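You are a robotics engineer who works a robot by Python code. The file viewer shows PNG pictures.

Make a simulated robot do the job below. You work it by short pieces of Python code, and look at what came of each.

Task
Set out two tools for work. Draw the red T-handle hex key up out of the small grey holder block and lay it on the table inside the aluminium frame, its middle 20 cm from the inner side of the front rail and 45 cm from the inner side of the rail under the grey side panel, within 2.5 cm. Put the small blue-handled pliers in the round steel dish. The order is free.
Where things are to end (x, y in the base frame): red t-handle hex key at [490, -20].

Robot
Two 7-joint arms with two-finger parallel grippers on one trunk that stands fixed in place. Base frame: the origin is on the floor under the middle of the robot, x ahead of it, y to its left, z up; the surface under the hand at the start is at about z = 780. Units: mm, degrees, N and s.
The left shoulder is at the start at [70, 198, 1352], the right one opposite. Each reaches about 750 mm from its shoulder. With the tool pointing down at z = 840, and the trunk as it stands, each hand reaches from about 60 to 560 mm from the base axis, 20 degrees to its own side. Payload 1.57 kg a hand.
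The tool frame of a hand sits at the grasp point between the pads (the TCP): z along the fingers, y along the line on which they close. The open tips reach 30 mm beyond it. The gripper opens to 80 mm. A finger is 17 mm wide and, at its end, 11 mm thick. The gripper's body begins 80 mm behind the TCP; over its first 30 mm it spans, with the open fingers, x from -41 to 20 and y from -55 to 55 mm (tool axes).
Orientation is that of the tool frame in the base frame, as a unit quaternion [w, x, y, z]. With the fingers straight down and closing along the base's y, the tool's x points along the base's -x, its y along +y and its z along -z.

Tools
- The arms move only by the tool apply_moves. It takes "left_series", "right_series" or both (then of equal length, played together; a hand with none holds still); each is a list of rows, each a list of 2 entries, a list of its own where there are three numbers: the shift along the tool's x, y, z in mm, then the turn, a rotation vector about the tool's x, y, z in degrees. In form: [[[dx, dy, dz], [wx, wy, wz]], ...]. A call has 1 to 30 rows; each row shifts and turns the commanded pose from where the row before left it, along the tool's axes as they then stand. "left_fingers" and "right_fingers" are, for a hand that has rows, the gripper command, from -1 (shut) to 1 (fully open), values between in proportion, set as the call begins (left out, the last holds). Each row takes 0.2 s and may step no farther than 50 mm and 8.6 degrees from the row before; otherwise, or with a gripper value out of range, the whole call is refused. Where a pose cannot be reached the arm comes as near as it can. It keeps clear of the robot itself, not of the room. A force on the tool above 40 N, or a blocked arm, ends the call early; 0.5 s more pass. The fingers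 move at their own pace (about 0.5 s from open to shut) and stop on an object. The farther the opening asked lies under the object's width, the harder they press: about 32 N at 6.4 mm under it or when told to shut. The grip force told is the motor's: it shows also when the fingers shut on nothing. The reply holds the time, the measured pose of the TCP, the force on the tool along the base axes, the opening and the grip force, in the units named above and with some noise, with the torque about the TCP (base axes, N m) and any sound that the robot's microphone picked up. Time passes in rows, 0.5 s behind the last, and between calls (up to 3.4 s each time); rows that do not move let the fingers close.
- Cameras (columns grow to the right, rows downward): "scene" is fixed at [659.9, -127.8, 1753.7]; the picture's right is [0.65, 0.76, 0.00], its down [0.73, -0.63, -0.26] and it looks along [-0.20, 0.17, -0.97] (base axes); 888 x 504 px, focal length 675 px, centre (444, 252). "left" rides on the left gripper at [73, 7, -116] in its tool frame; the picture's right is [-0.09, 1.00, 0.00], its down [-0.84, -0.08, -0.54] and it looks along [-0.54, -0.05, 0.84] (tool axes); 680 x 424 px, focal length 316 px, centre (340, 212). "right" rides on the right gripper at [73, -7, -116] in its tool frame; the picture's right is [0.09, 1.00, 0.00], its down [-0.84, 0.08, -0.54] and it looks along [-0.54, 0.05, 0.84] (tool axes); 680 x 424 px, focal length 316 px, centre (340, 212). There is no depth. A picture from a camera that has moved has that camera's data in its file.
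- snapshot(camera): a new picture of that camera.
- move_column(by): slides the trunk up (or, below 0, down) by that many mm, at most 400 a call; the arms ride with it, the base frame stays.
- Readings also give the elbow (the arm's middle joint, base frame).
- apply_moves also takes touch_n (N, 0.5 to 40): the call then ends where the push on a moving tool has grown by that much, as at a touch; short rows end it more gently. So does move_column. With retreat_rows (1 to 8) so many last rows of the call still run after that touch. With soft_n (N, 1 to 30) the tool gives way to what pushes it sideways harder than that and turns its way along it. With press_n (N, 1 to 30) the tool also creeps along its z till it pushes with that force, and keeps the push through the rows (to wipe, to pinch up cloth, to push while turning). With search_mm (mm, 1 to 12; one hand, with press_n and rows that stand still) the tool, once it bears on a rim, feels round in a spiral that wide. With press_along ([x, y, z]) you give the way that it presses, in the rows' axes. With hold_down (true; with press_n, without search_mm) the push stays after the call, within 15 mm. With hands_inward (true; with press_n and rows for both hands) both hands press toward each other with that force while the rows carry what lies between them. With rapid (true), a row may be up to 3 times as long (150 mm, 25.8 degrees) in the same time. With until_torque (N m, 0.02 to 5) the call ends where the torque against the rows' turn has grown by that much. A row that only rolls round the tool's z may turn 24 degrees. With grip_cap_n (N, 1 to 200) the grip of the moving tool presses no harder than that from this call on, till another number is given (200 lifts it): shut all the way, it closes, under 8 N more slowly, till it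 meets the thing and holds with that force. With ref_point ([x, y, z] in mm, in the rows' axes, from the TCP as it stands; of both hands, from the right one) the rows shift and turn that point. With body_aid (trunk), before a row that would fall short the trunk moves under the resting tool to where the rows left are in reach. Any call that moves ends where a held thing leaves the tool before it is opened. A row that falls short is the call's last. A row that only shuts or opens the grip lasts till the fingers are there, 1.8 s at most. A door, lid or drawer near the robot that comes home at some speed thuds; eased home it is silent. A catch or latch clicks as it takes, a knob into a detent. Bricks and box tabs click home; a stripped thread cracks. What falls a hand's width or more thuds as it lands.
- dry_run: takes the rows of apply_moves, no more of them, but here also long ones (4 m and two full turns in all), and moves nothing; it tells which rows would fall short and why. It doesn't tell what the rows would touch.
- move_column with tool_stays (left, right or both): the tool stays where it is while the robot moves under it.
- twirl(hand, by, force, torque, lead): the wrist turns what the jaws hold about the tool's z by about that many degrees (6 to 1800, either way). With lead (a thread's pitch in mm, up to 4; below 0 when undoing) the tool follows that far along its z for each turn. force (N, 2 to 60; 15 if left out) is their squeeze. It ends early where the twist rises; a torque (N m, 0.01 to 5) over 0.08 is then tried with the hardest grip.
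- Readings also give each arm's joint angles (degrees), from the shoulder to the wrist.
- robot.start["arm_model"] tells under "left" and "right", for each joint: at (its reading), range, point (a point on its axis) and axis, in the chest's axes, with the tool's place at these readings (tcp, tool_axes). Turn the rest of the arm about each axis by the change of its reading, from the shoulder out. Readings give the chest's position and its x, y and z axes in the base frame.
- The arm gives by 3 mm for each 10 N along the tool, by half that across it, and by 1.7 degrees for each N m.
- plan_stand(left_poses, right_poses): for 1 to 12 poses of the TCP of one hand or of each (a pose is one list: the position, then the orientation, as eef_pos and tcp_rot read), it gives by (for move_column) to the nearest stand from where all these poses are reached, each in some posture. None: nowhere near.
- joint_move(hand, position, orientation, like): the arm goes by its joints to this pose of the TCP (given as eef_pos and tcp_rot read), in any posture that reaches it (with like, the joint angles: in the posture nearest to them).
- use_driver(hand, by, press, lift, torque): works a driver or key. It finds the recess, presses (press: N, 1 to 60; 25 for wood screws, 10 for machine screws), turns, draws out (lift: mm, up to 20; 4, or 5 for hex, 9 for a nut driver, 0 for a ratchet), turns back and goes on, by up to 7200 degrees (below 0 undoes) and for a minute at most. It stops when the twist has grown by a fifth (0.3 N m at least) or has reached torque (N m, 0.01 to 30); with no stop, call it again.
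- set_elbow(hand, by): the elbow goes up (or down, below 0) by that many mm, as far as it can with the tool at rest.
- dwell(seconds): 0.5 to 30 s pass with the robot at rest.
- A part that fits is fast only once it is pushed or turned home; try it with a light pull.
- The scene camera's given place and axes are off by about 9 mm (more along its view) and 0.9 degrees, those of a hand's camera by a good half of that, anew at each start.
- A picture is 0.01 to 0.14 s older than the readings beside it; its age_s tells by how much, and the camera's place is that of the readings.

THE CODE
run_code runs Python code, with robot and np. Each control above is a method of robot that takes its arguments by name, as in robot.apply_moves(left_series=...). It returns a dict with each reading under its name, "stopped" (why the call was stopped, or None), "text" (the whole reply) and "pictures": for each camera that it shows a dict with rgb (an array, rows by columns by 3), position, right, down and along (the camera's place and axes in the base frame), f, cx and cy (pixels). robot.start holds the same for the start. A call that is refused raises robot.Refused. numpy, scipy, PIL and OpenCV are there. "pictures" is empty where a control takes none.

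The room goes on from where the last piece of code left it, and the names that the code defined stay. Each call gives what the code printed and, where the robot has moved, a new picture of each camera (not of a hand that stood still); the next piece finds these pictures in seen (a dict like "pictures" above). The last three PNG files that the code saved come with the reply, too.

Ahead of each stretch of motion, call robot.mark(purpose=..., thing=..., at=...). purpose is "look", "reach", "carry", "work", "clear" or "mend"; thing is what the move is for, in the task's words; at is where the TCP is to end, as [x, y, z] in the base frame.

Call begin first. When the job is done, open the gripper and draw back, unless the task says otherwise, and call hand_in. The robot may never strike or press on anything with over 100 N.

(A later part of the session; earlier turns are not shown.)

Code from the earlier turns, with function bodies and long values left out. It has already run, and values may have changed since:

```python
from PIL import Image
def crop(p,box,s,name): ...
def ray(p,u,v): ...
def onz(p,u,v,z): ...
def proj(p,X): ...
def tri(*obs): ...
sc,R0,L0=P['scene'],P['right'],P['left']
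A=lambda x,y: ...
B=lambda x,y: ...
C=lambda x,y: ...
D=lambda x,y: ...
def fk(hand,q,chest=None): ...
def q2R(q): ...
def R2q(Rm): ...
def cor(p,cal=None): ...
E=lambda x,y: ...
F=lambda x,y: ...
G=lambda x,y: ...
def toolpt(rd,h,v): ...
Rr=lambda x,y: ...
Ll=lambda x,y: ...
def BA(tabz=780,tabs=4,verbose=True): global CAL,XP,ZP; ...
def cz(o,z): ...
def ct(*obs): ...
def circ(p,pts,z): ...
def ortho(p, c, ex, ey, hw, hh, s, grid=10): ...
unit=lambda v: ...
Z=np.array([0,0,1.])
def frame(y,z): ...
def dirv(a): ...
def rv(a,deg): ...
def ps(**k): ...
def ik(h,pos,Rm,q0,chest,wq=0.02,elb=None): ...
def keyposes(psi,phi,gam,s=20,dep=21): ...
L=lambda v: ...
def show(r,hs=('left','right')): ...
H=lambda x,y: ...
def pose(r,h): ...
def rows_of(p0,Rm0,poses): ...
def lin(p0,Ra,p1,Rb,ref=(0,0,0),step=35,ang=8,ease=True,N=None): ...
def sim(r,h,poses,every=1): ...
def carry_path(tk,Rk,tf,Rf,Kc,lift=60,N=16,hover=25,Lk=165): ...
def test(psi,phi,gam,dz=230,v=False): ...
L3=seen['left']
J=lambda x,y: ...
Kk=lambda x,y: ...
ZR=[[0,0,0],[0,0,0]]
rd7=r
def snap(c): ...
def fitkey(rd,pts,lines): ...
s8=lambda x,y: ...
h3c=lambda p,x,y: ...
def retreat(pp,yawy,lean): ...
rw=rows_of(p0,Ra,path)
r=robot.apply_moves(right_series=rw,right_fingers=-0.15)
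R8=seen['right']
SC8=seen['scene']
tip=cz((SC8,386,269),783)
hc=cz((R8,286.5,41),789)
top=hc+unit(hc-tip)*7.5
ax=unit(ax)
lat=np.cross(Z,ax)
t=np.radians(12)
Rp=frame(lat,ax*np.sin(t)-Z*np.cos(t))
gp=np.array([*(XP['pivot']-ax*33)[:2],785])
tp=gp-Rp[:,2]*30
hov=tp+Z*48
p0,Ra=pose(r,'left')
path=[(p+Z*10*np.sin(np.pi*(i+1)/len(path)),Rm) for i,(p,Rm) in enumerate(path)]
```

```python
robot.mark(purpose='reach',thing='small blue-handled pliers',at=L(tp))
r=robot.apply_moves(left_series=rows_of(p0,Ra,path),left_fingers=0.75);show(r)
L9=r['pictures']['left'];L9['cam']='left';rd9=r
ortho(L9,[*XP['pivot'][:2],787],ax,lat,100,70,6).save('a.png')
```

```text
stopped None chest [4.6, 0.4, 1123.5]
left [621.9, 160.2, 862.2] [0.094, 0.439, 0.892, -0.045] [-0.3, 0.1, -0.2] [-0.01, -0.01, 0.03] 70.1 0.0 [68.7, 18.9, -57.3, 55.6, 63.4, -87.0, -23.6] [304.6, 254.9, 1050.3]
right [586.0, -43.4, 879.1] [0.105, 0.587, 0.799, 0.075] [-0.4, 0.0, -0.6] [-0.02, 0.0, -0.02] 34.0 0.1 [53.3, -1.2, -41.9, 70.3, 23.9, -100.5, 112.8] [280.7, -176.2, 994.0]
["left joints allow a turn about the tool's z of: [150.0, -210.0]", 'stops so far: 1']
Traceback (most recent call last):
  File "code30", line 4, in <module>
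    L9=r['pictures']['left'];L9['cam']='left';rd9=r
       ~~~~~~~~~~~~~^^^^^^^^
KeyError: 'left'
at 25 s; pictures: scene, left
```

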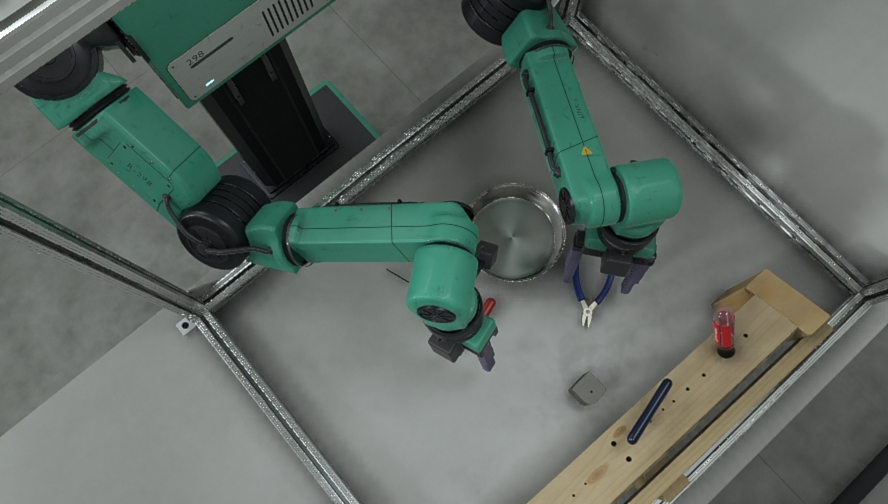

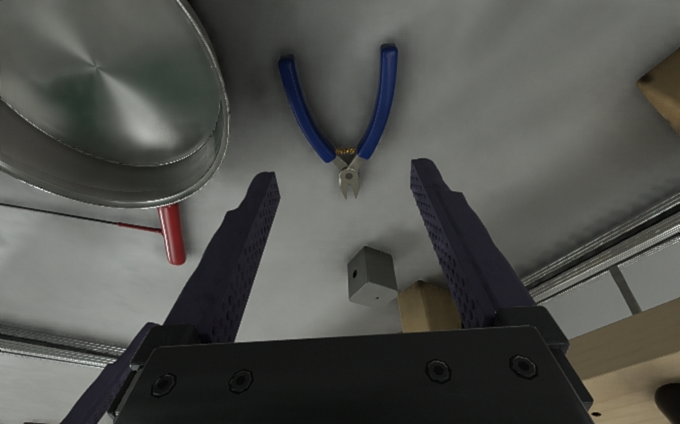

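```python
L9=seen['left'];L9['cam']='left';rd9=r
ortho(L9,[*XP['pivot'][:2],787],ax,lat,100,70,6).save('a.png')
crop(L9,(250,30,440,220),6,'b.png')
print(ct((L9,349,176),A(239,408),H(416,324),B(454,286)))
print(ct((L9,97,68),(L3,136,166),(L0,236,91.5),(sc,512.3,237.3)))
print('key',cz((L9,172,231),789),cz((L9,0,204),785))
```

```text
(array([647.7, 129.2, 788.4]), [array([0.5, 1.2]), array([ 0.4, -0. ]), array([-0.1, -0.7]), array([-0.1, -0.3])])
(array([493.8, 121.7, 790.9]), [array([-0.8,  1.1]), array([2.1, 0.4]), array([-0.6, -0.7]), array([0.3, 0.2])])
key [554.5   8.1 789. ] [437.8 -31.9 785. ]
at 25 s; pictures: a.png, b.png
```

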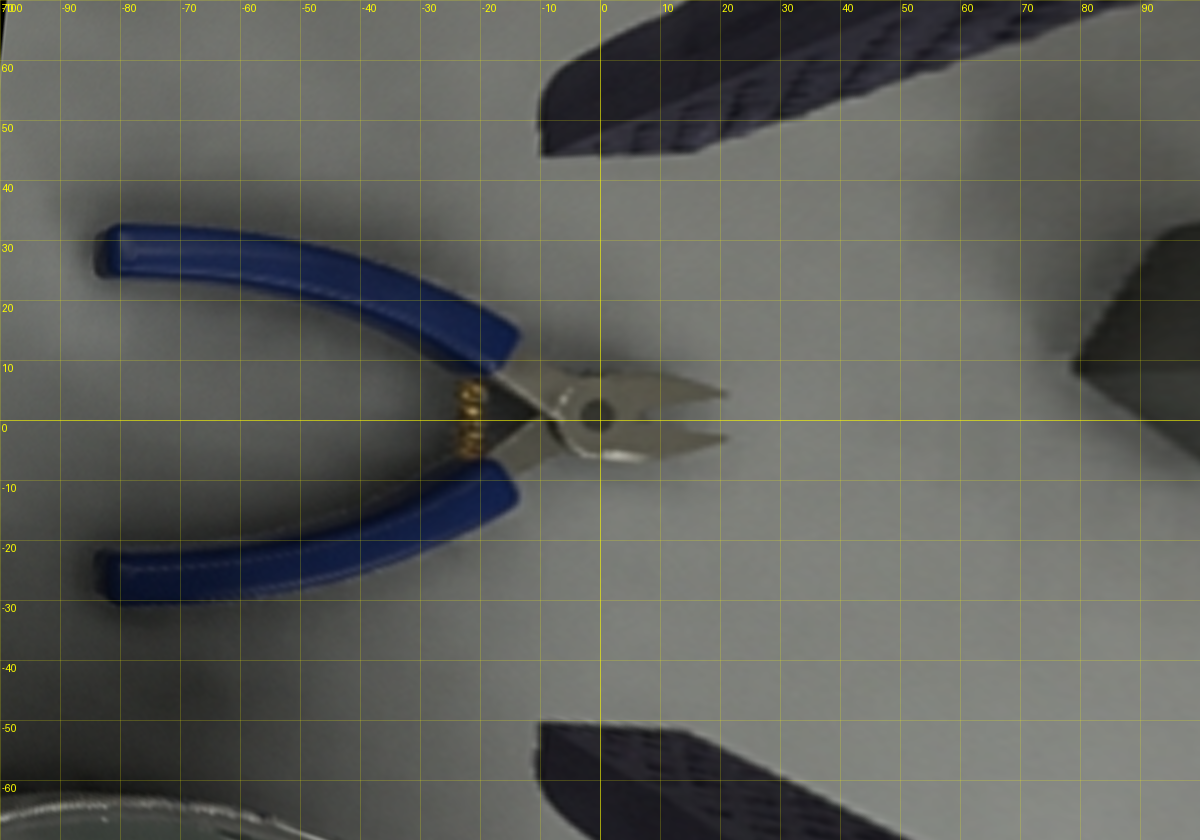

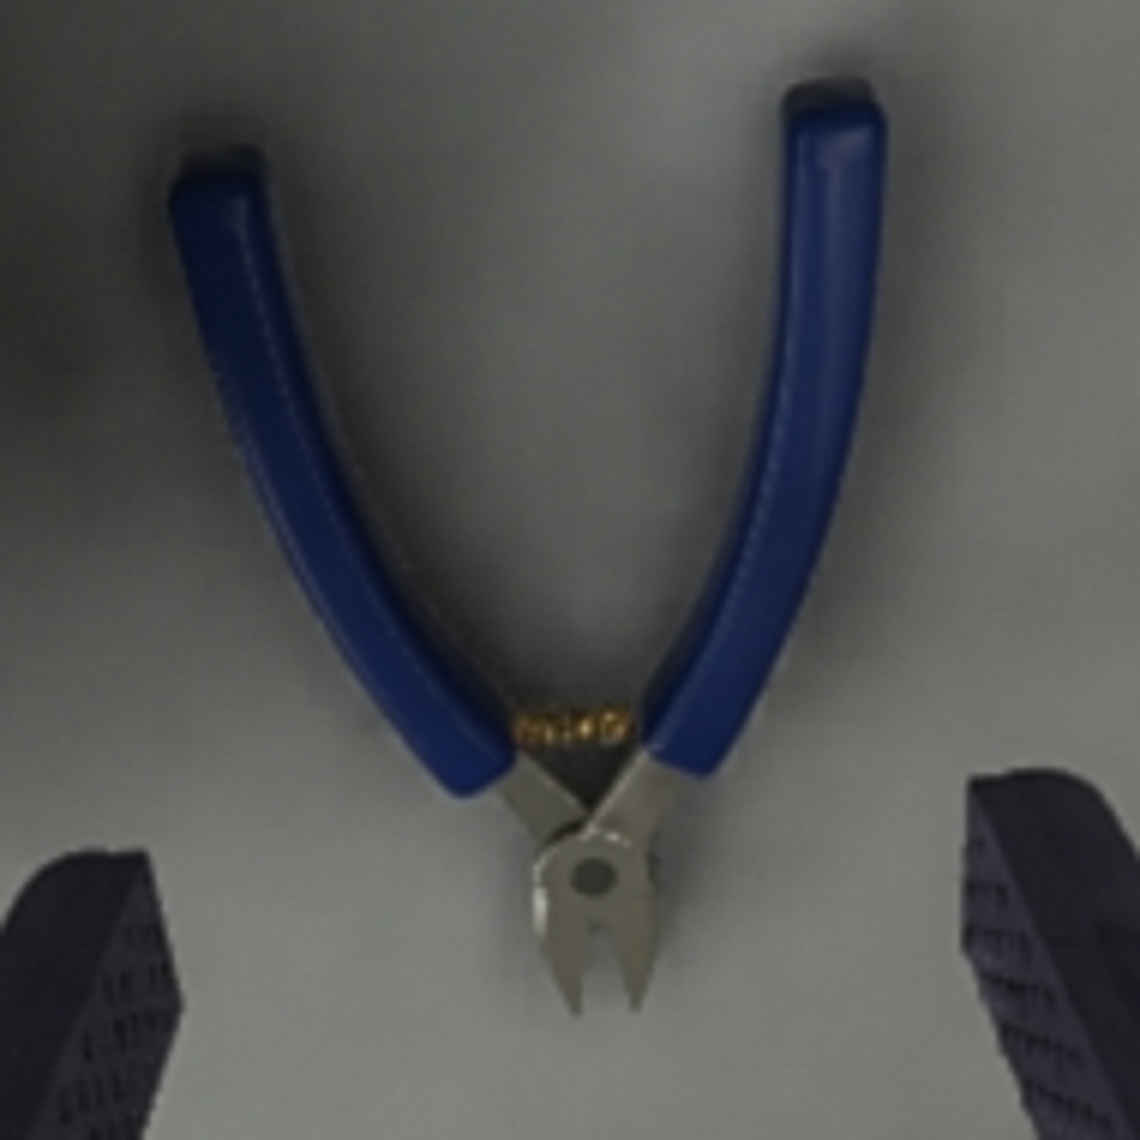

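```python
p0,Ra=pose(r,'left')
gp=np.array([*(XP['pivot']-ax*34+lat*1)[:2],784]);tp=gp-Rp[:,2]*30
d=Ra.T@(tp-p0)
robot.mark(purpose='reach',thing='small blue-handled pliers',at=L(tp))
r=robot.apply_moves(left_series=[[L(d*f),[0,0,0]] for f in (.2,.33,.27,.14,.06)]);show(r,['left'])
p0,Ra=pose(r,'left');lowc=min((p0+Ra@np.array([x,y,30]))[2] for x in (-8.5,8.5) for y in (-30,30));print(p0-tp,lowc)
if r['stopped'] is None and lowc<783.5 and np.linalg.norm(r['left_contact_force'])<5:
    r=robot.apply_moves(left_series=[ZR]*3,left_fingers=-1,grip_cap_n=18);show(r,['left'])
```

```text
stopped None chest [4.7, 0.3, 1123.5]
left [624.6, 160.3, 814.2] [0.093, 0.439, 0.892, -0.046] [0.6, 0.8, -0.4] [0.0, -0.01, -0.03] 70.1 0.0 [66.1, 15.7, -58.8, 47.8, 62.3, -80.4, -27.3] [299.0, 244.0, 1038.3]
["left joints allow a turn about the tool's z of: [140.0, -210.0]", 'stops so far: 1']
[ 1.3 -0.2  0.9] 783.0790972326478
stopped None chest [4.7, 0.3, 1123.5]
left [623.6, 159.7, 812.5] [0.091, 0.439, 0.893, -0.046] [0.2, 0.2, 1.2] [-0.02, 0.01, -0.02] 39.4 15.6 [66.2, 15.4, -58.8, 47.5, 62.2, -80.5, -27.4] [300.5, 245.3, 1037.5]
["left joints allow a turn about the tool's z of: [140.0, -210.0]", 'heard: thud', 'stops so far: 1']
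at 29 s; pictures: scene, left
```

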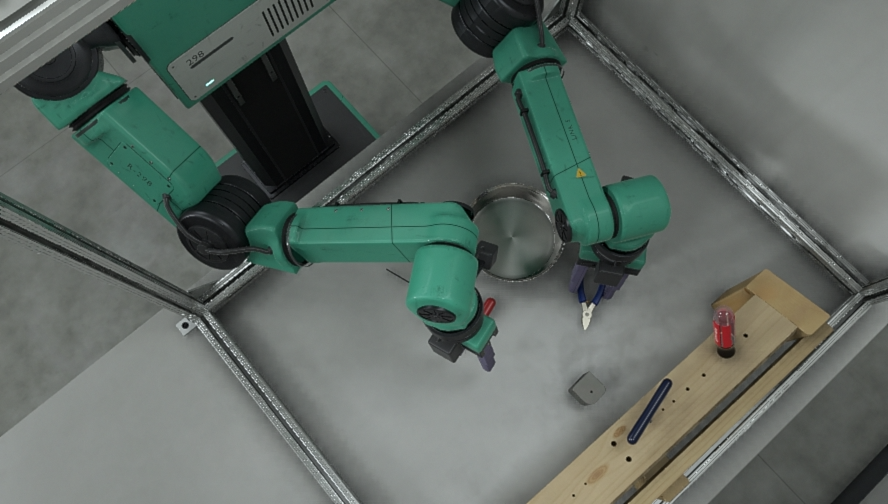

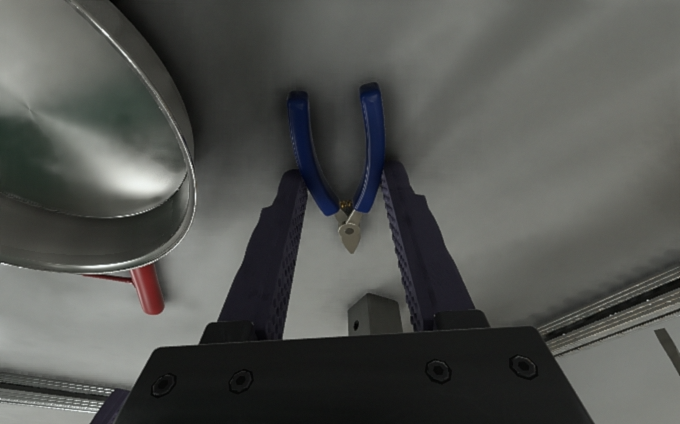

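```python
L10=seen['left'];L10['cam']='left';rd10=r
p0,Ra=pose(r,'left')
piv=cz((L10,349.5,231),789);piv_t=Ra.T@(piv-p0);print(piv,piv_t)
cc=piv-ax*35;cc[2]=781;cc_t=Ra.T@(cc-p0)
DC=np.array([493.5,122,790]);td=DC-Ra@cc_t;print(td)
up=[(p0+Z*z,Ra) for z in (6,20,40,58)]
over=lin(up[-1][0],Ra,td+Z*48,Ra,N=6)
sim(r,'left',up+over+[(td,Ra)],every=3)
print(robot.dry_run(left_series=rows_of(p0,Ra,up+over+[(td-Z*8,Ra)]))['text'])
robot.mark(purpose='carry',thing='small blue-handled pliers',at=L(td))
r=robot.apply_moves(left_series=rows_of(p0,Ra,up));show(r,['left'])
```

```text
[646.8 127.8 789. ] [-33.8  -1.   31. ]
[491.8 126.2 821.5]
0 [623.6 159.7 818.5] [ 66.3  16.  -58.5  48.3  62.4 -81.3 -27.2] 0.0 [ 302.5  243.8 1037.8]
3 [623.6 159.7 870.5] [ 69.6  18.4 -56.5  54.4  63.5 -88.2 -24.3] 0.0 [ 305.2  254.6 1053.1]
6 [557.7 142.9 870. ] [ 57.6  31.3 -53.2  87.5  62.8 -93.7  -8.8] 0.0 [ 269.6  308.7 1017.3]
9 [491.8 126.2 869.5] [ 49.   39.3 -51.5 109.4  62.7 -96.1   2.7] 0.0 [ 238.5  339.2 1001. ]
10 [491.8 126.2 821.5] [ 44.8  39.1 -54.7 106.3  58.1 -89.6   0.8] 0.0 [228.8 337.7 987.3]
every row is in reach
stopped None chest [2.8, 0.5, 1123.8]
left [623.7, 159.5, 872.7] [0.09, 0.438, 0.893, -0.045] [0.1, 0.3, -0.4] [-0.03, 0.0, -0.02] 39.4 16.2 [69.6, 18.3, -55.8, 54.8, 62.8, -88.8, -24.0] [305.2, 256.6, 1053.8]
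["left joints allow a turn about the tool's z of: [150.0, -210.0]", 'stops so far: 1']
at 31 s; pictures: scene, left
```

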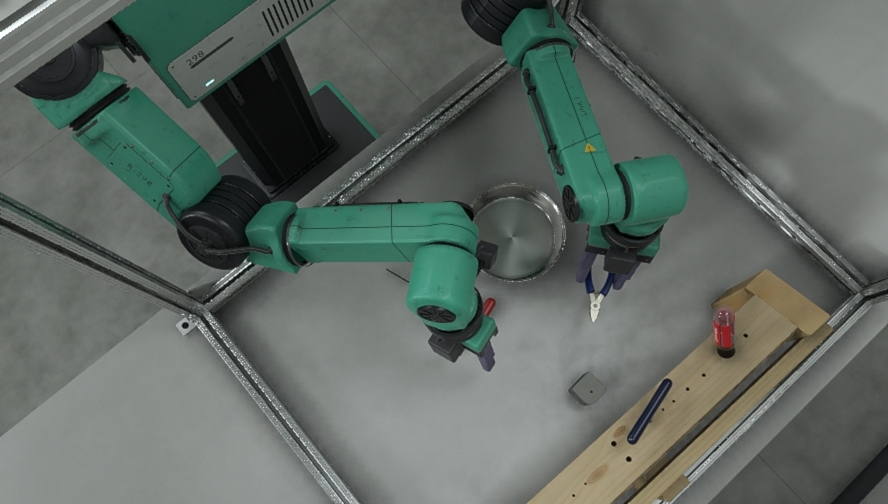

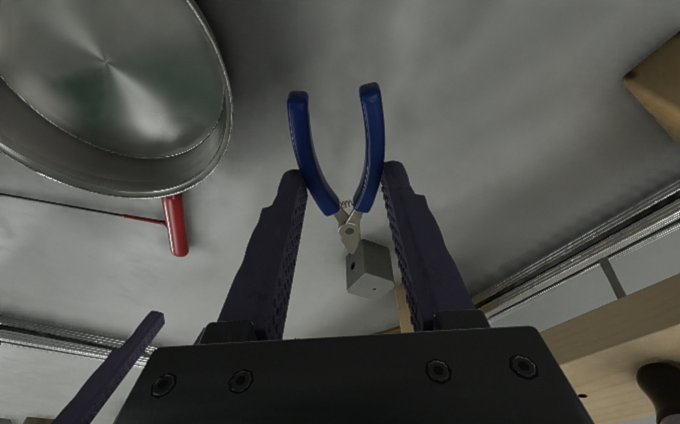

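```python
p0,Ra=pose(r,'left')
path=lin(p0,Ra,td+Z*47,Ra,N=6)+[(td+Z*z,Ra) for z in (36,20,10)]
robot.mark(purpose='carry',thing='small blue-handled pliers',at=L(td))
r=robot.apply_moves(left_series=rows_of(p0,Ra,path));show(r,['left'])
if r['stopped'] is None and r['left_width']>35:
    p0,Ra=pose(r,'left');e=td-p0;e[2]=0
    r=robot.apply_moves(left_series=[[L(Ra.T@(e-Z*4)),[0,0,0]]]+[[L(Ra.T@-Z*s),[0,0,0]] for s in (3,2,2,2,2,2,2,2,2)],touch_n=2.0);show(r,['left'])
    p0,Ra=pose(r,'left');print('pliers bottom centre',p0+Ra@cc_t)
```

```text
stopped None chest [3.8, 0.2, 1122.8]
left [492.3, 126.3, 829.1] [0.093, 0.438, 0.893, -0.044] [0.3, -0.4, -0.9] [-0.03, 0.0, 0.02] 39.4 15.8 [46.1, 39.4, -55.0, 107.0, 58.8, -90.1, 1.6] [229.2, 339.7, 989.4]
["left joints allow a turn about the tool's z of: [180.0, -210.0]", 'stops so far: 1']
stopped stopped in row 2 (left hand): the force on the tool changed by as much as was asked; the commanded pose now lies on the row's line, as far along as the tool got chest [3.7, 0.2, 1122.8]
left [492.5, 125.9, 827.5] [0.094, 0.438, 0.893, -0.045] [-0.5, -0.2, -0.4] [-0.02, 0.0, -0.02] 39.4 16.1 [45.9, 39.4, -55.1, 106.9, 58.5, -89.7, 1.6] [231.0, 340.4, 991.0]
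["left joints allow a turn about the tool's z of: [180.0, -210.0]", 'stops so far: 1', "stopped in row 2 (left hand): the force on the tool changed by as much as was asked; the commanded pose now lies on the row's line, as far along as the tool got"]
pliers bottom centre [494.4 121.7 796. ]
at 34 s; pictures: scene, left
```

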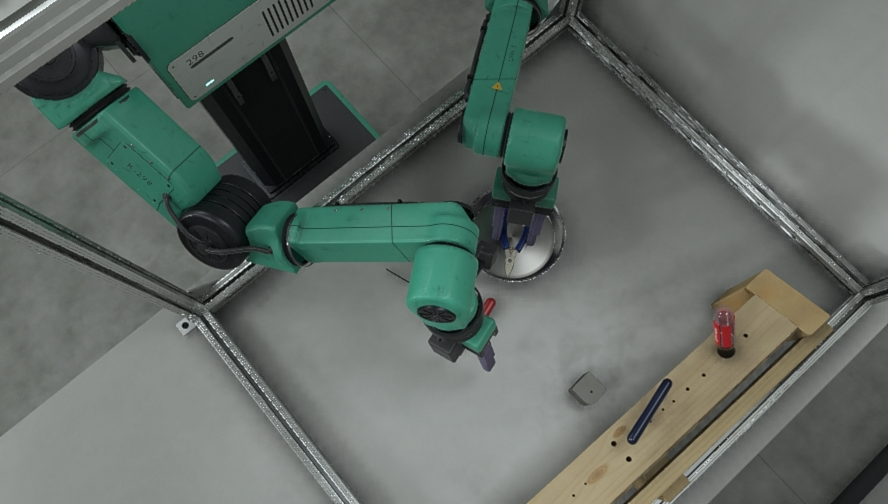

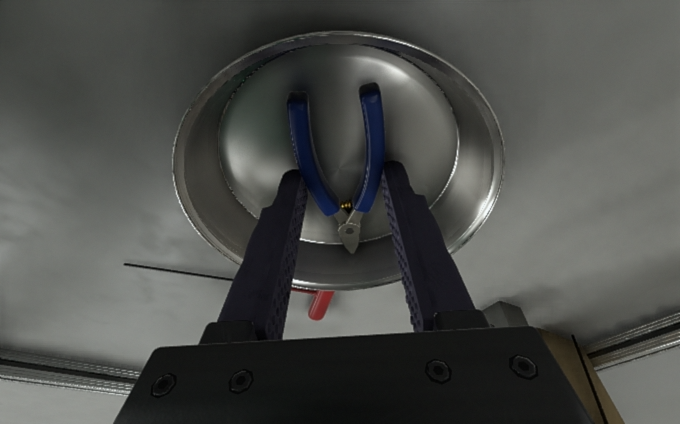

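```python
L11=seen['left'];L11['cam']='left';rd11=r
for z,nm in ((791,'a.png'),): ortho(L11,[493.5,122,z],ax,lat,90,90,6).save(nm)
ortho(sc,[493.5,122,791],ax,lat,90,90,6).save('b.png')
crop(L11,(200,30,480,280),5,'c.png')
print('key tip',cz((L11,124,264.5),783))
```

```text
key tip [403.3 -44.8 783. ]
at 34 s; pictures: a.png, b.png, c.png
```

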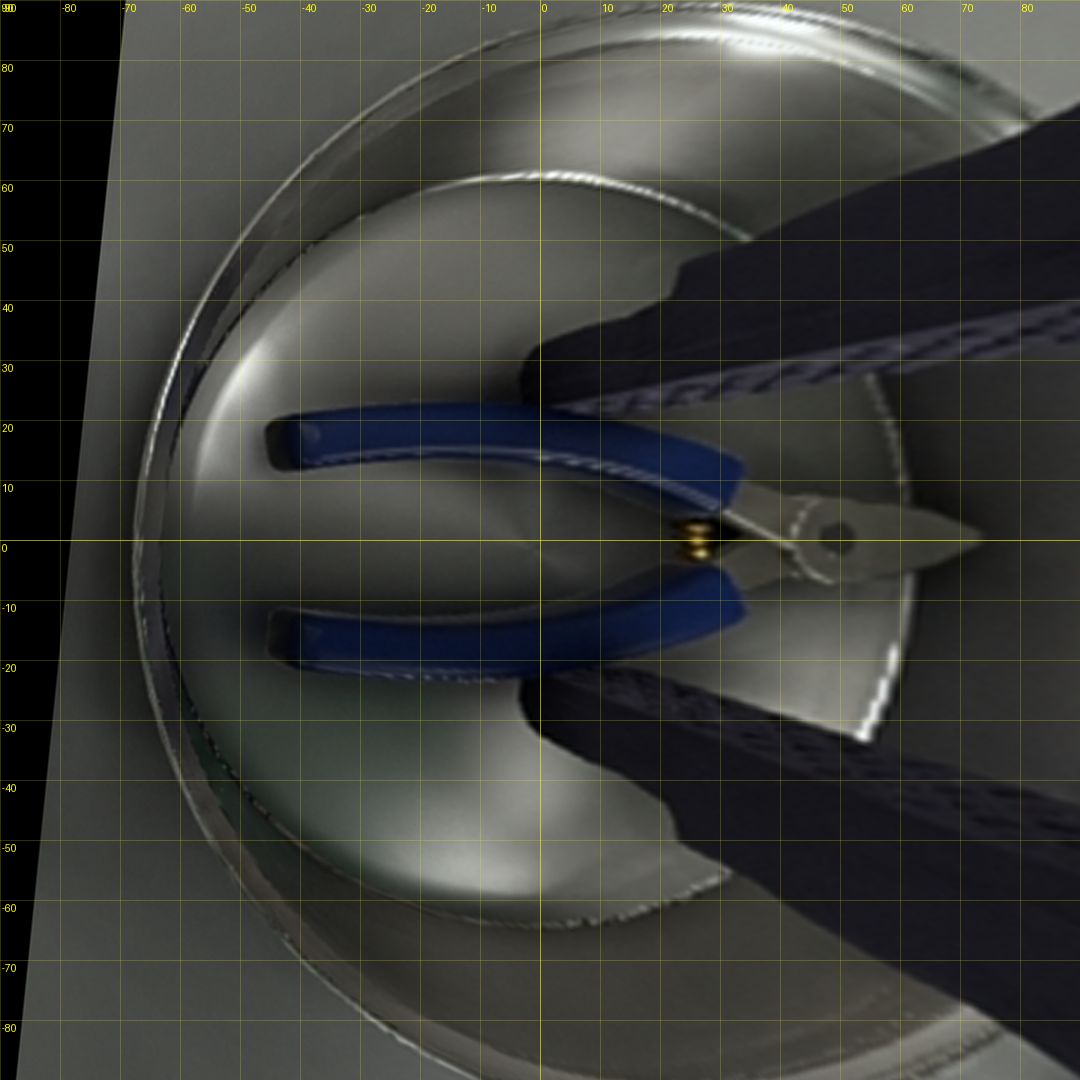

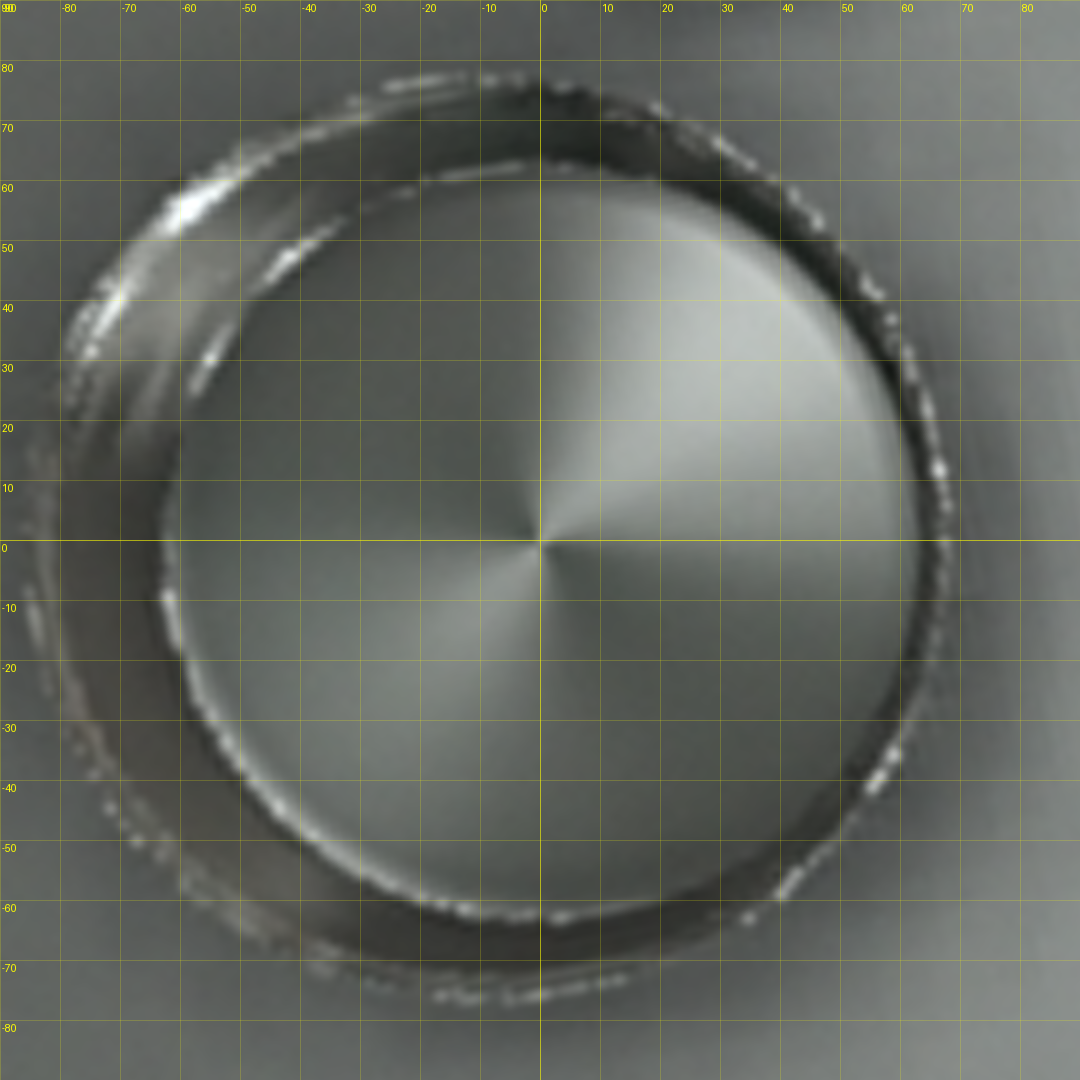

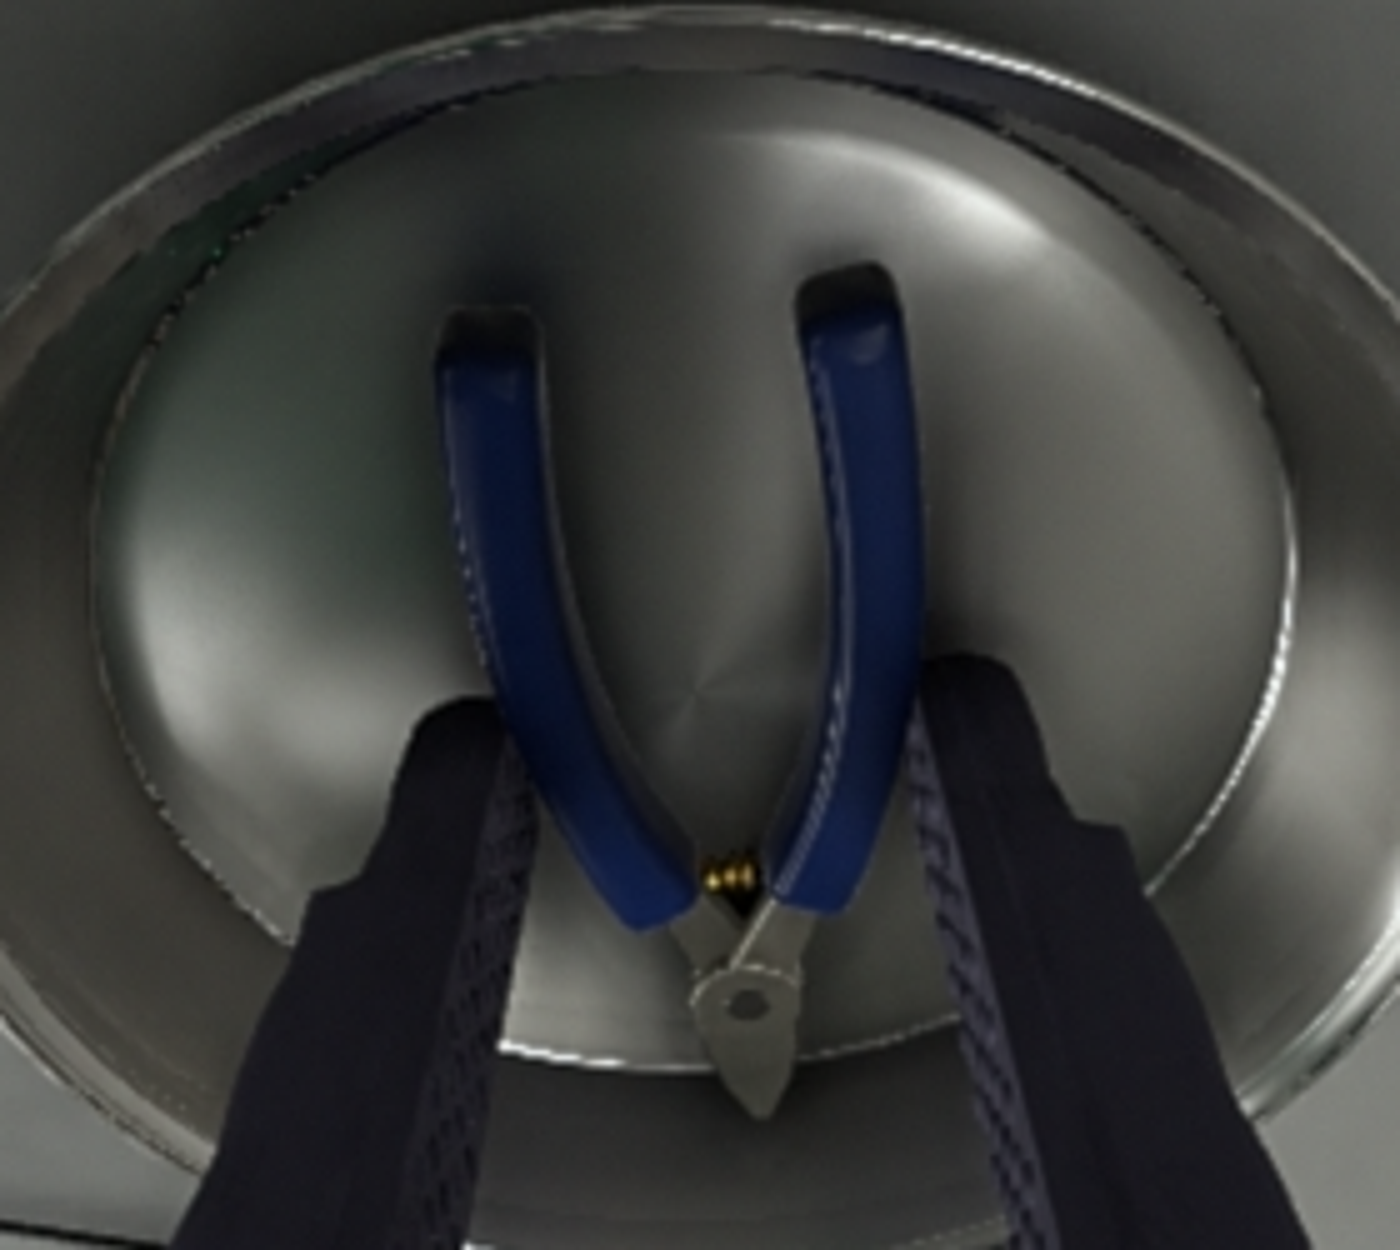

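```python
p0,Ra=pose(r,'left')
robot.mark(purpose='carry',thing='small blue-handled pliers',at=L(td-ax*1.5))
r=robot.apply_moves(left_series=[[L(Ra.T@(-Z*s-ax*b)),[0,0,0]] for s,b in ((1.5,.8),(2,.8),(1.5,.4),(1,0),(1,0))],touch_n=3.5);show(r,['left'])
p0,Ra=pose(r,'left');print('pliers bottom centre',p0+Ra@cc_t)
```

```text
stopped stopped in row 3 (left hand): the force on the tool changed by as much as was asked; the commanded pose now lies on the row's line, as far along as the tool got chest [3.7, 0.2, 1122.8]
left [492.0, 125.6, 827.5] [0.094, 0.438, 0.893, -0.045] [-0.1, -0.8, 0.0] [-0.04, -0.03, 0.01] 39.4 15.7 [45.8, 39.3, -55.1, 107.0, 58.5, -89.8, 1.6] [231.0, 340.4, 991.0]
["left joints allow a turn about the tool's z of: [180.0, -210.0]", 'stops so far: 1', "stopped in row 3 (left hand): the force on the tool changed by as much as was asked; the commanded pose now lies on the row's line, as far along as the tool got"]
pliers bottom centre [493.9 121.4 796. ]
at 36 s; pictures: scene
```

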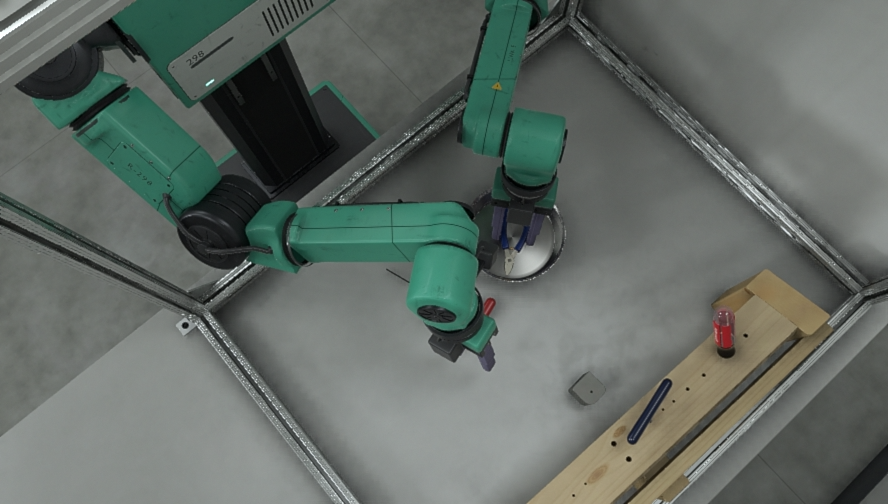

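```python
p0,Ra=pose(r,'left')
path=[(p0+Z*z+np.array([x,0,0]),Ra) for z,x in ((0,0),(0,0),(1,0),(10,0),(32,0),(58,4),(75,8))]
sim(r,'left',path,every=6)
robot.mark(purpose='clear',thing='small blue-handled pliers',at=L(path[-1][0]))
r=robot.apply_moves(left_series=rows_of(p0,Ra,path),left_fingers=0.8);show(r)
```

```text
0 [492.  125.6 827.5] [ 45.8  39.5 -54.9 106.8  58.8 -89.8   1.4] 0.0 [229.5 338.9 989.9]
6 [500.  125.6 902.5] [ 54.   38.1 -50.4 108.1  65.9 -99.6   3.2] 0.0 [ 249.9  335.  1014. ]
stopped None chest [3.7, 0.2, 1122.8]
left [498.6, 126.1, 903.2] [0.093, 0.438, 0.893, -0.046] [0.0, -0.8, 0.3] [0.0, 0.01, 0.0] 72.6 0.1 [53.8, 38.0, -50.2, 108.4, 65.6, -99.9, 3.4] [250.9, 333.5, 1013.9]
right [586.0, -43.3, 879.0] [0.105, 0.587, 0.799, 0.075] [0.9, -0.1, 0.3] [-0.01, 0.02, -0.01] 34.0 0.0 [53.4, -1.2, -41.9, 70.1, 24.0, -100.5, 112.8] [282.2, -175.1, 991.8]
["left joints allow a turn about the tool's z of: [180.0, -180.0]", 'stops so far: 1']
at 38 s; pictures: scene, left
```

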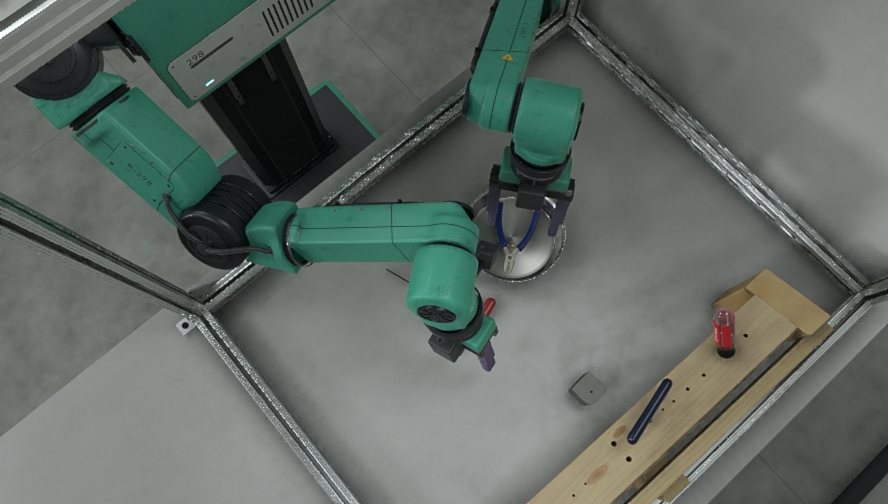

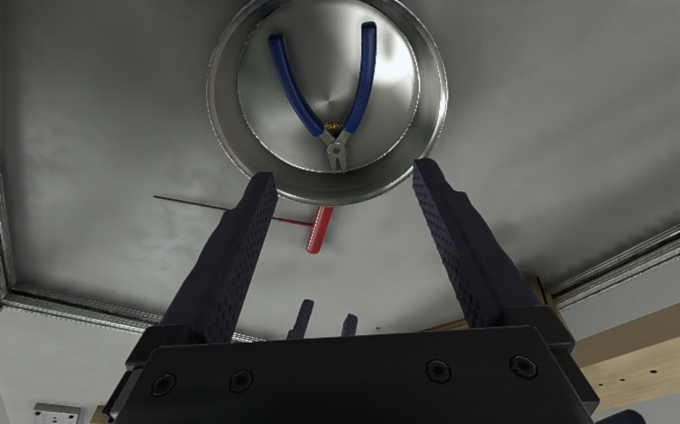

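```python
Sf=snap('scene');Rf_=snap('right');Lf=snap('left')
tip=cz((Sf,386,269),783);hc=cz((Rf_,286.5,41),789);print('middle',(tip+hc+unit(hc-tip)*7.5)/2,'tip by two cameras',ct((Sf,386,269),(Lf,153,196.5)))
im=Image.new('RGB',(1500,1020))
for i,p in enumerate((sc,Sf)): im.paste(Image.fromarray(p['rgb']).crop((510,150,760,490)).resize((750,1020),Image.BICUBIC),(750*i,0))
im.save('a.png');crop(Rf_,(0,0,680,424),1,'b.png');crop(Lf,(130,0,470,270),4,'c.png')
```

```text
middle [484.1 -23.4 786.1] tip by two cameras (array([403.8, -50.5, 781.3]), [array([-0.4, -0.4]), array([1. , 0.1])])
at 38 s; pictures: a.png, b.png, c.png
```

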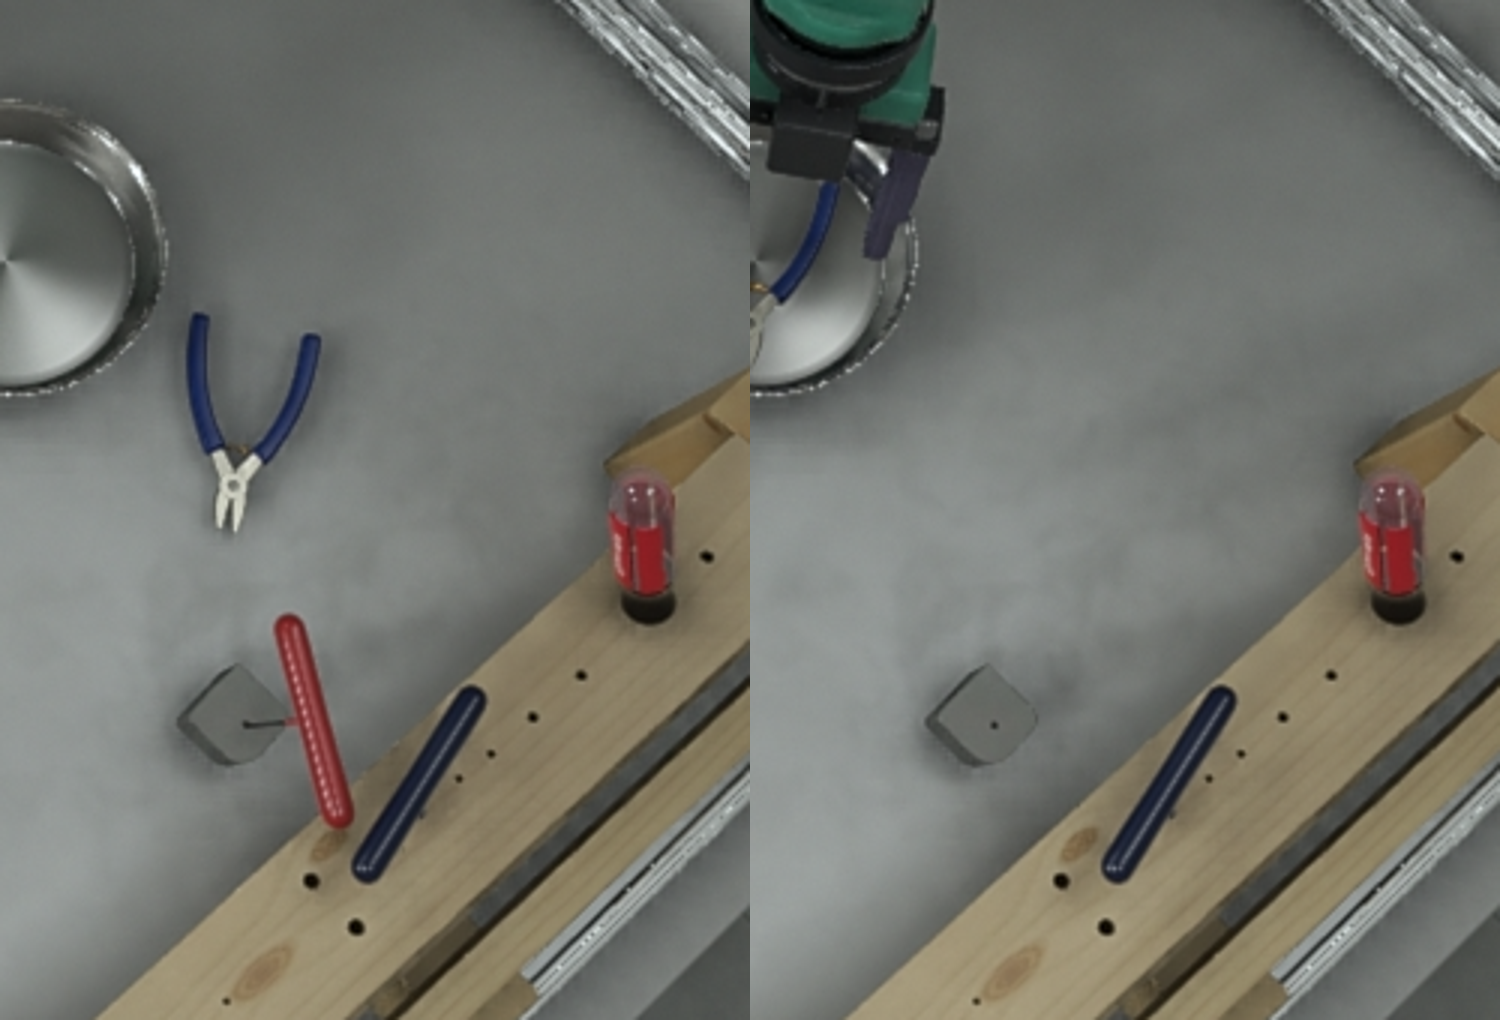

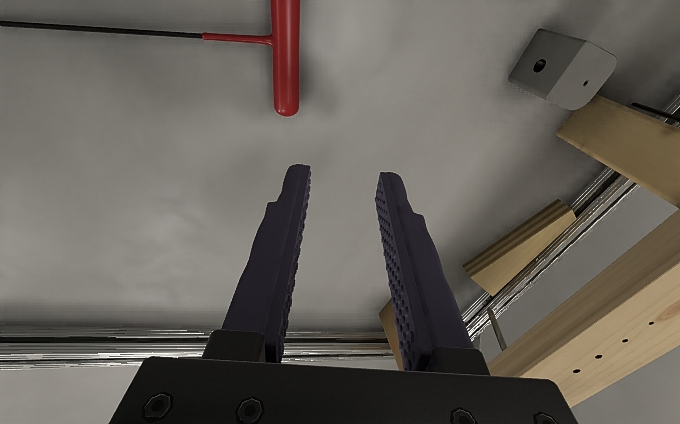

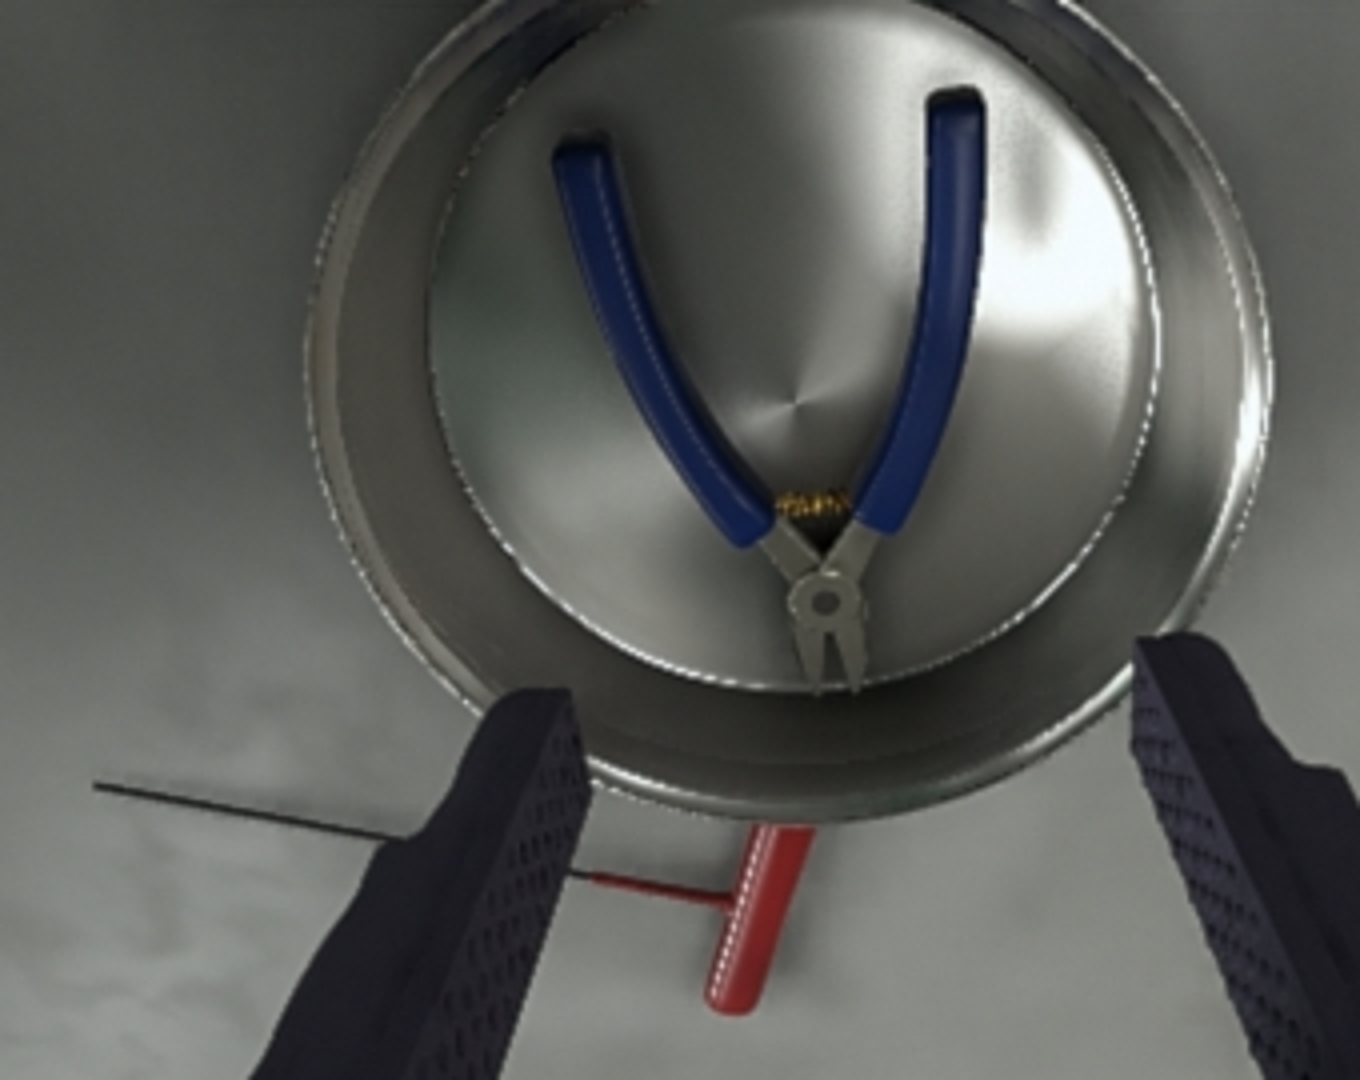

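Request:
hand_in()

```text
Handed in.
```

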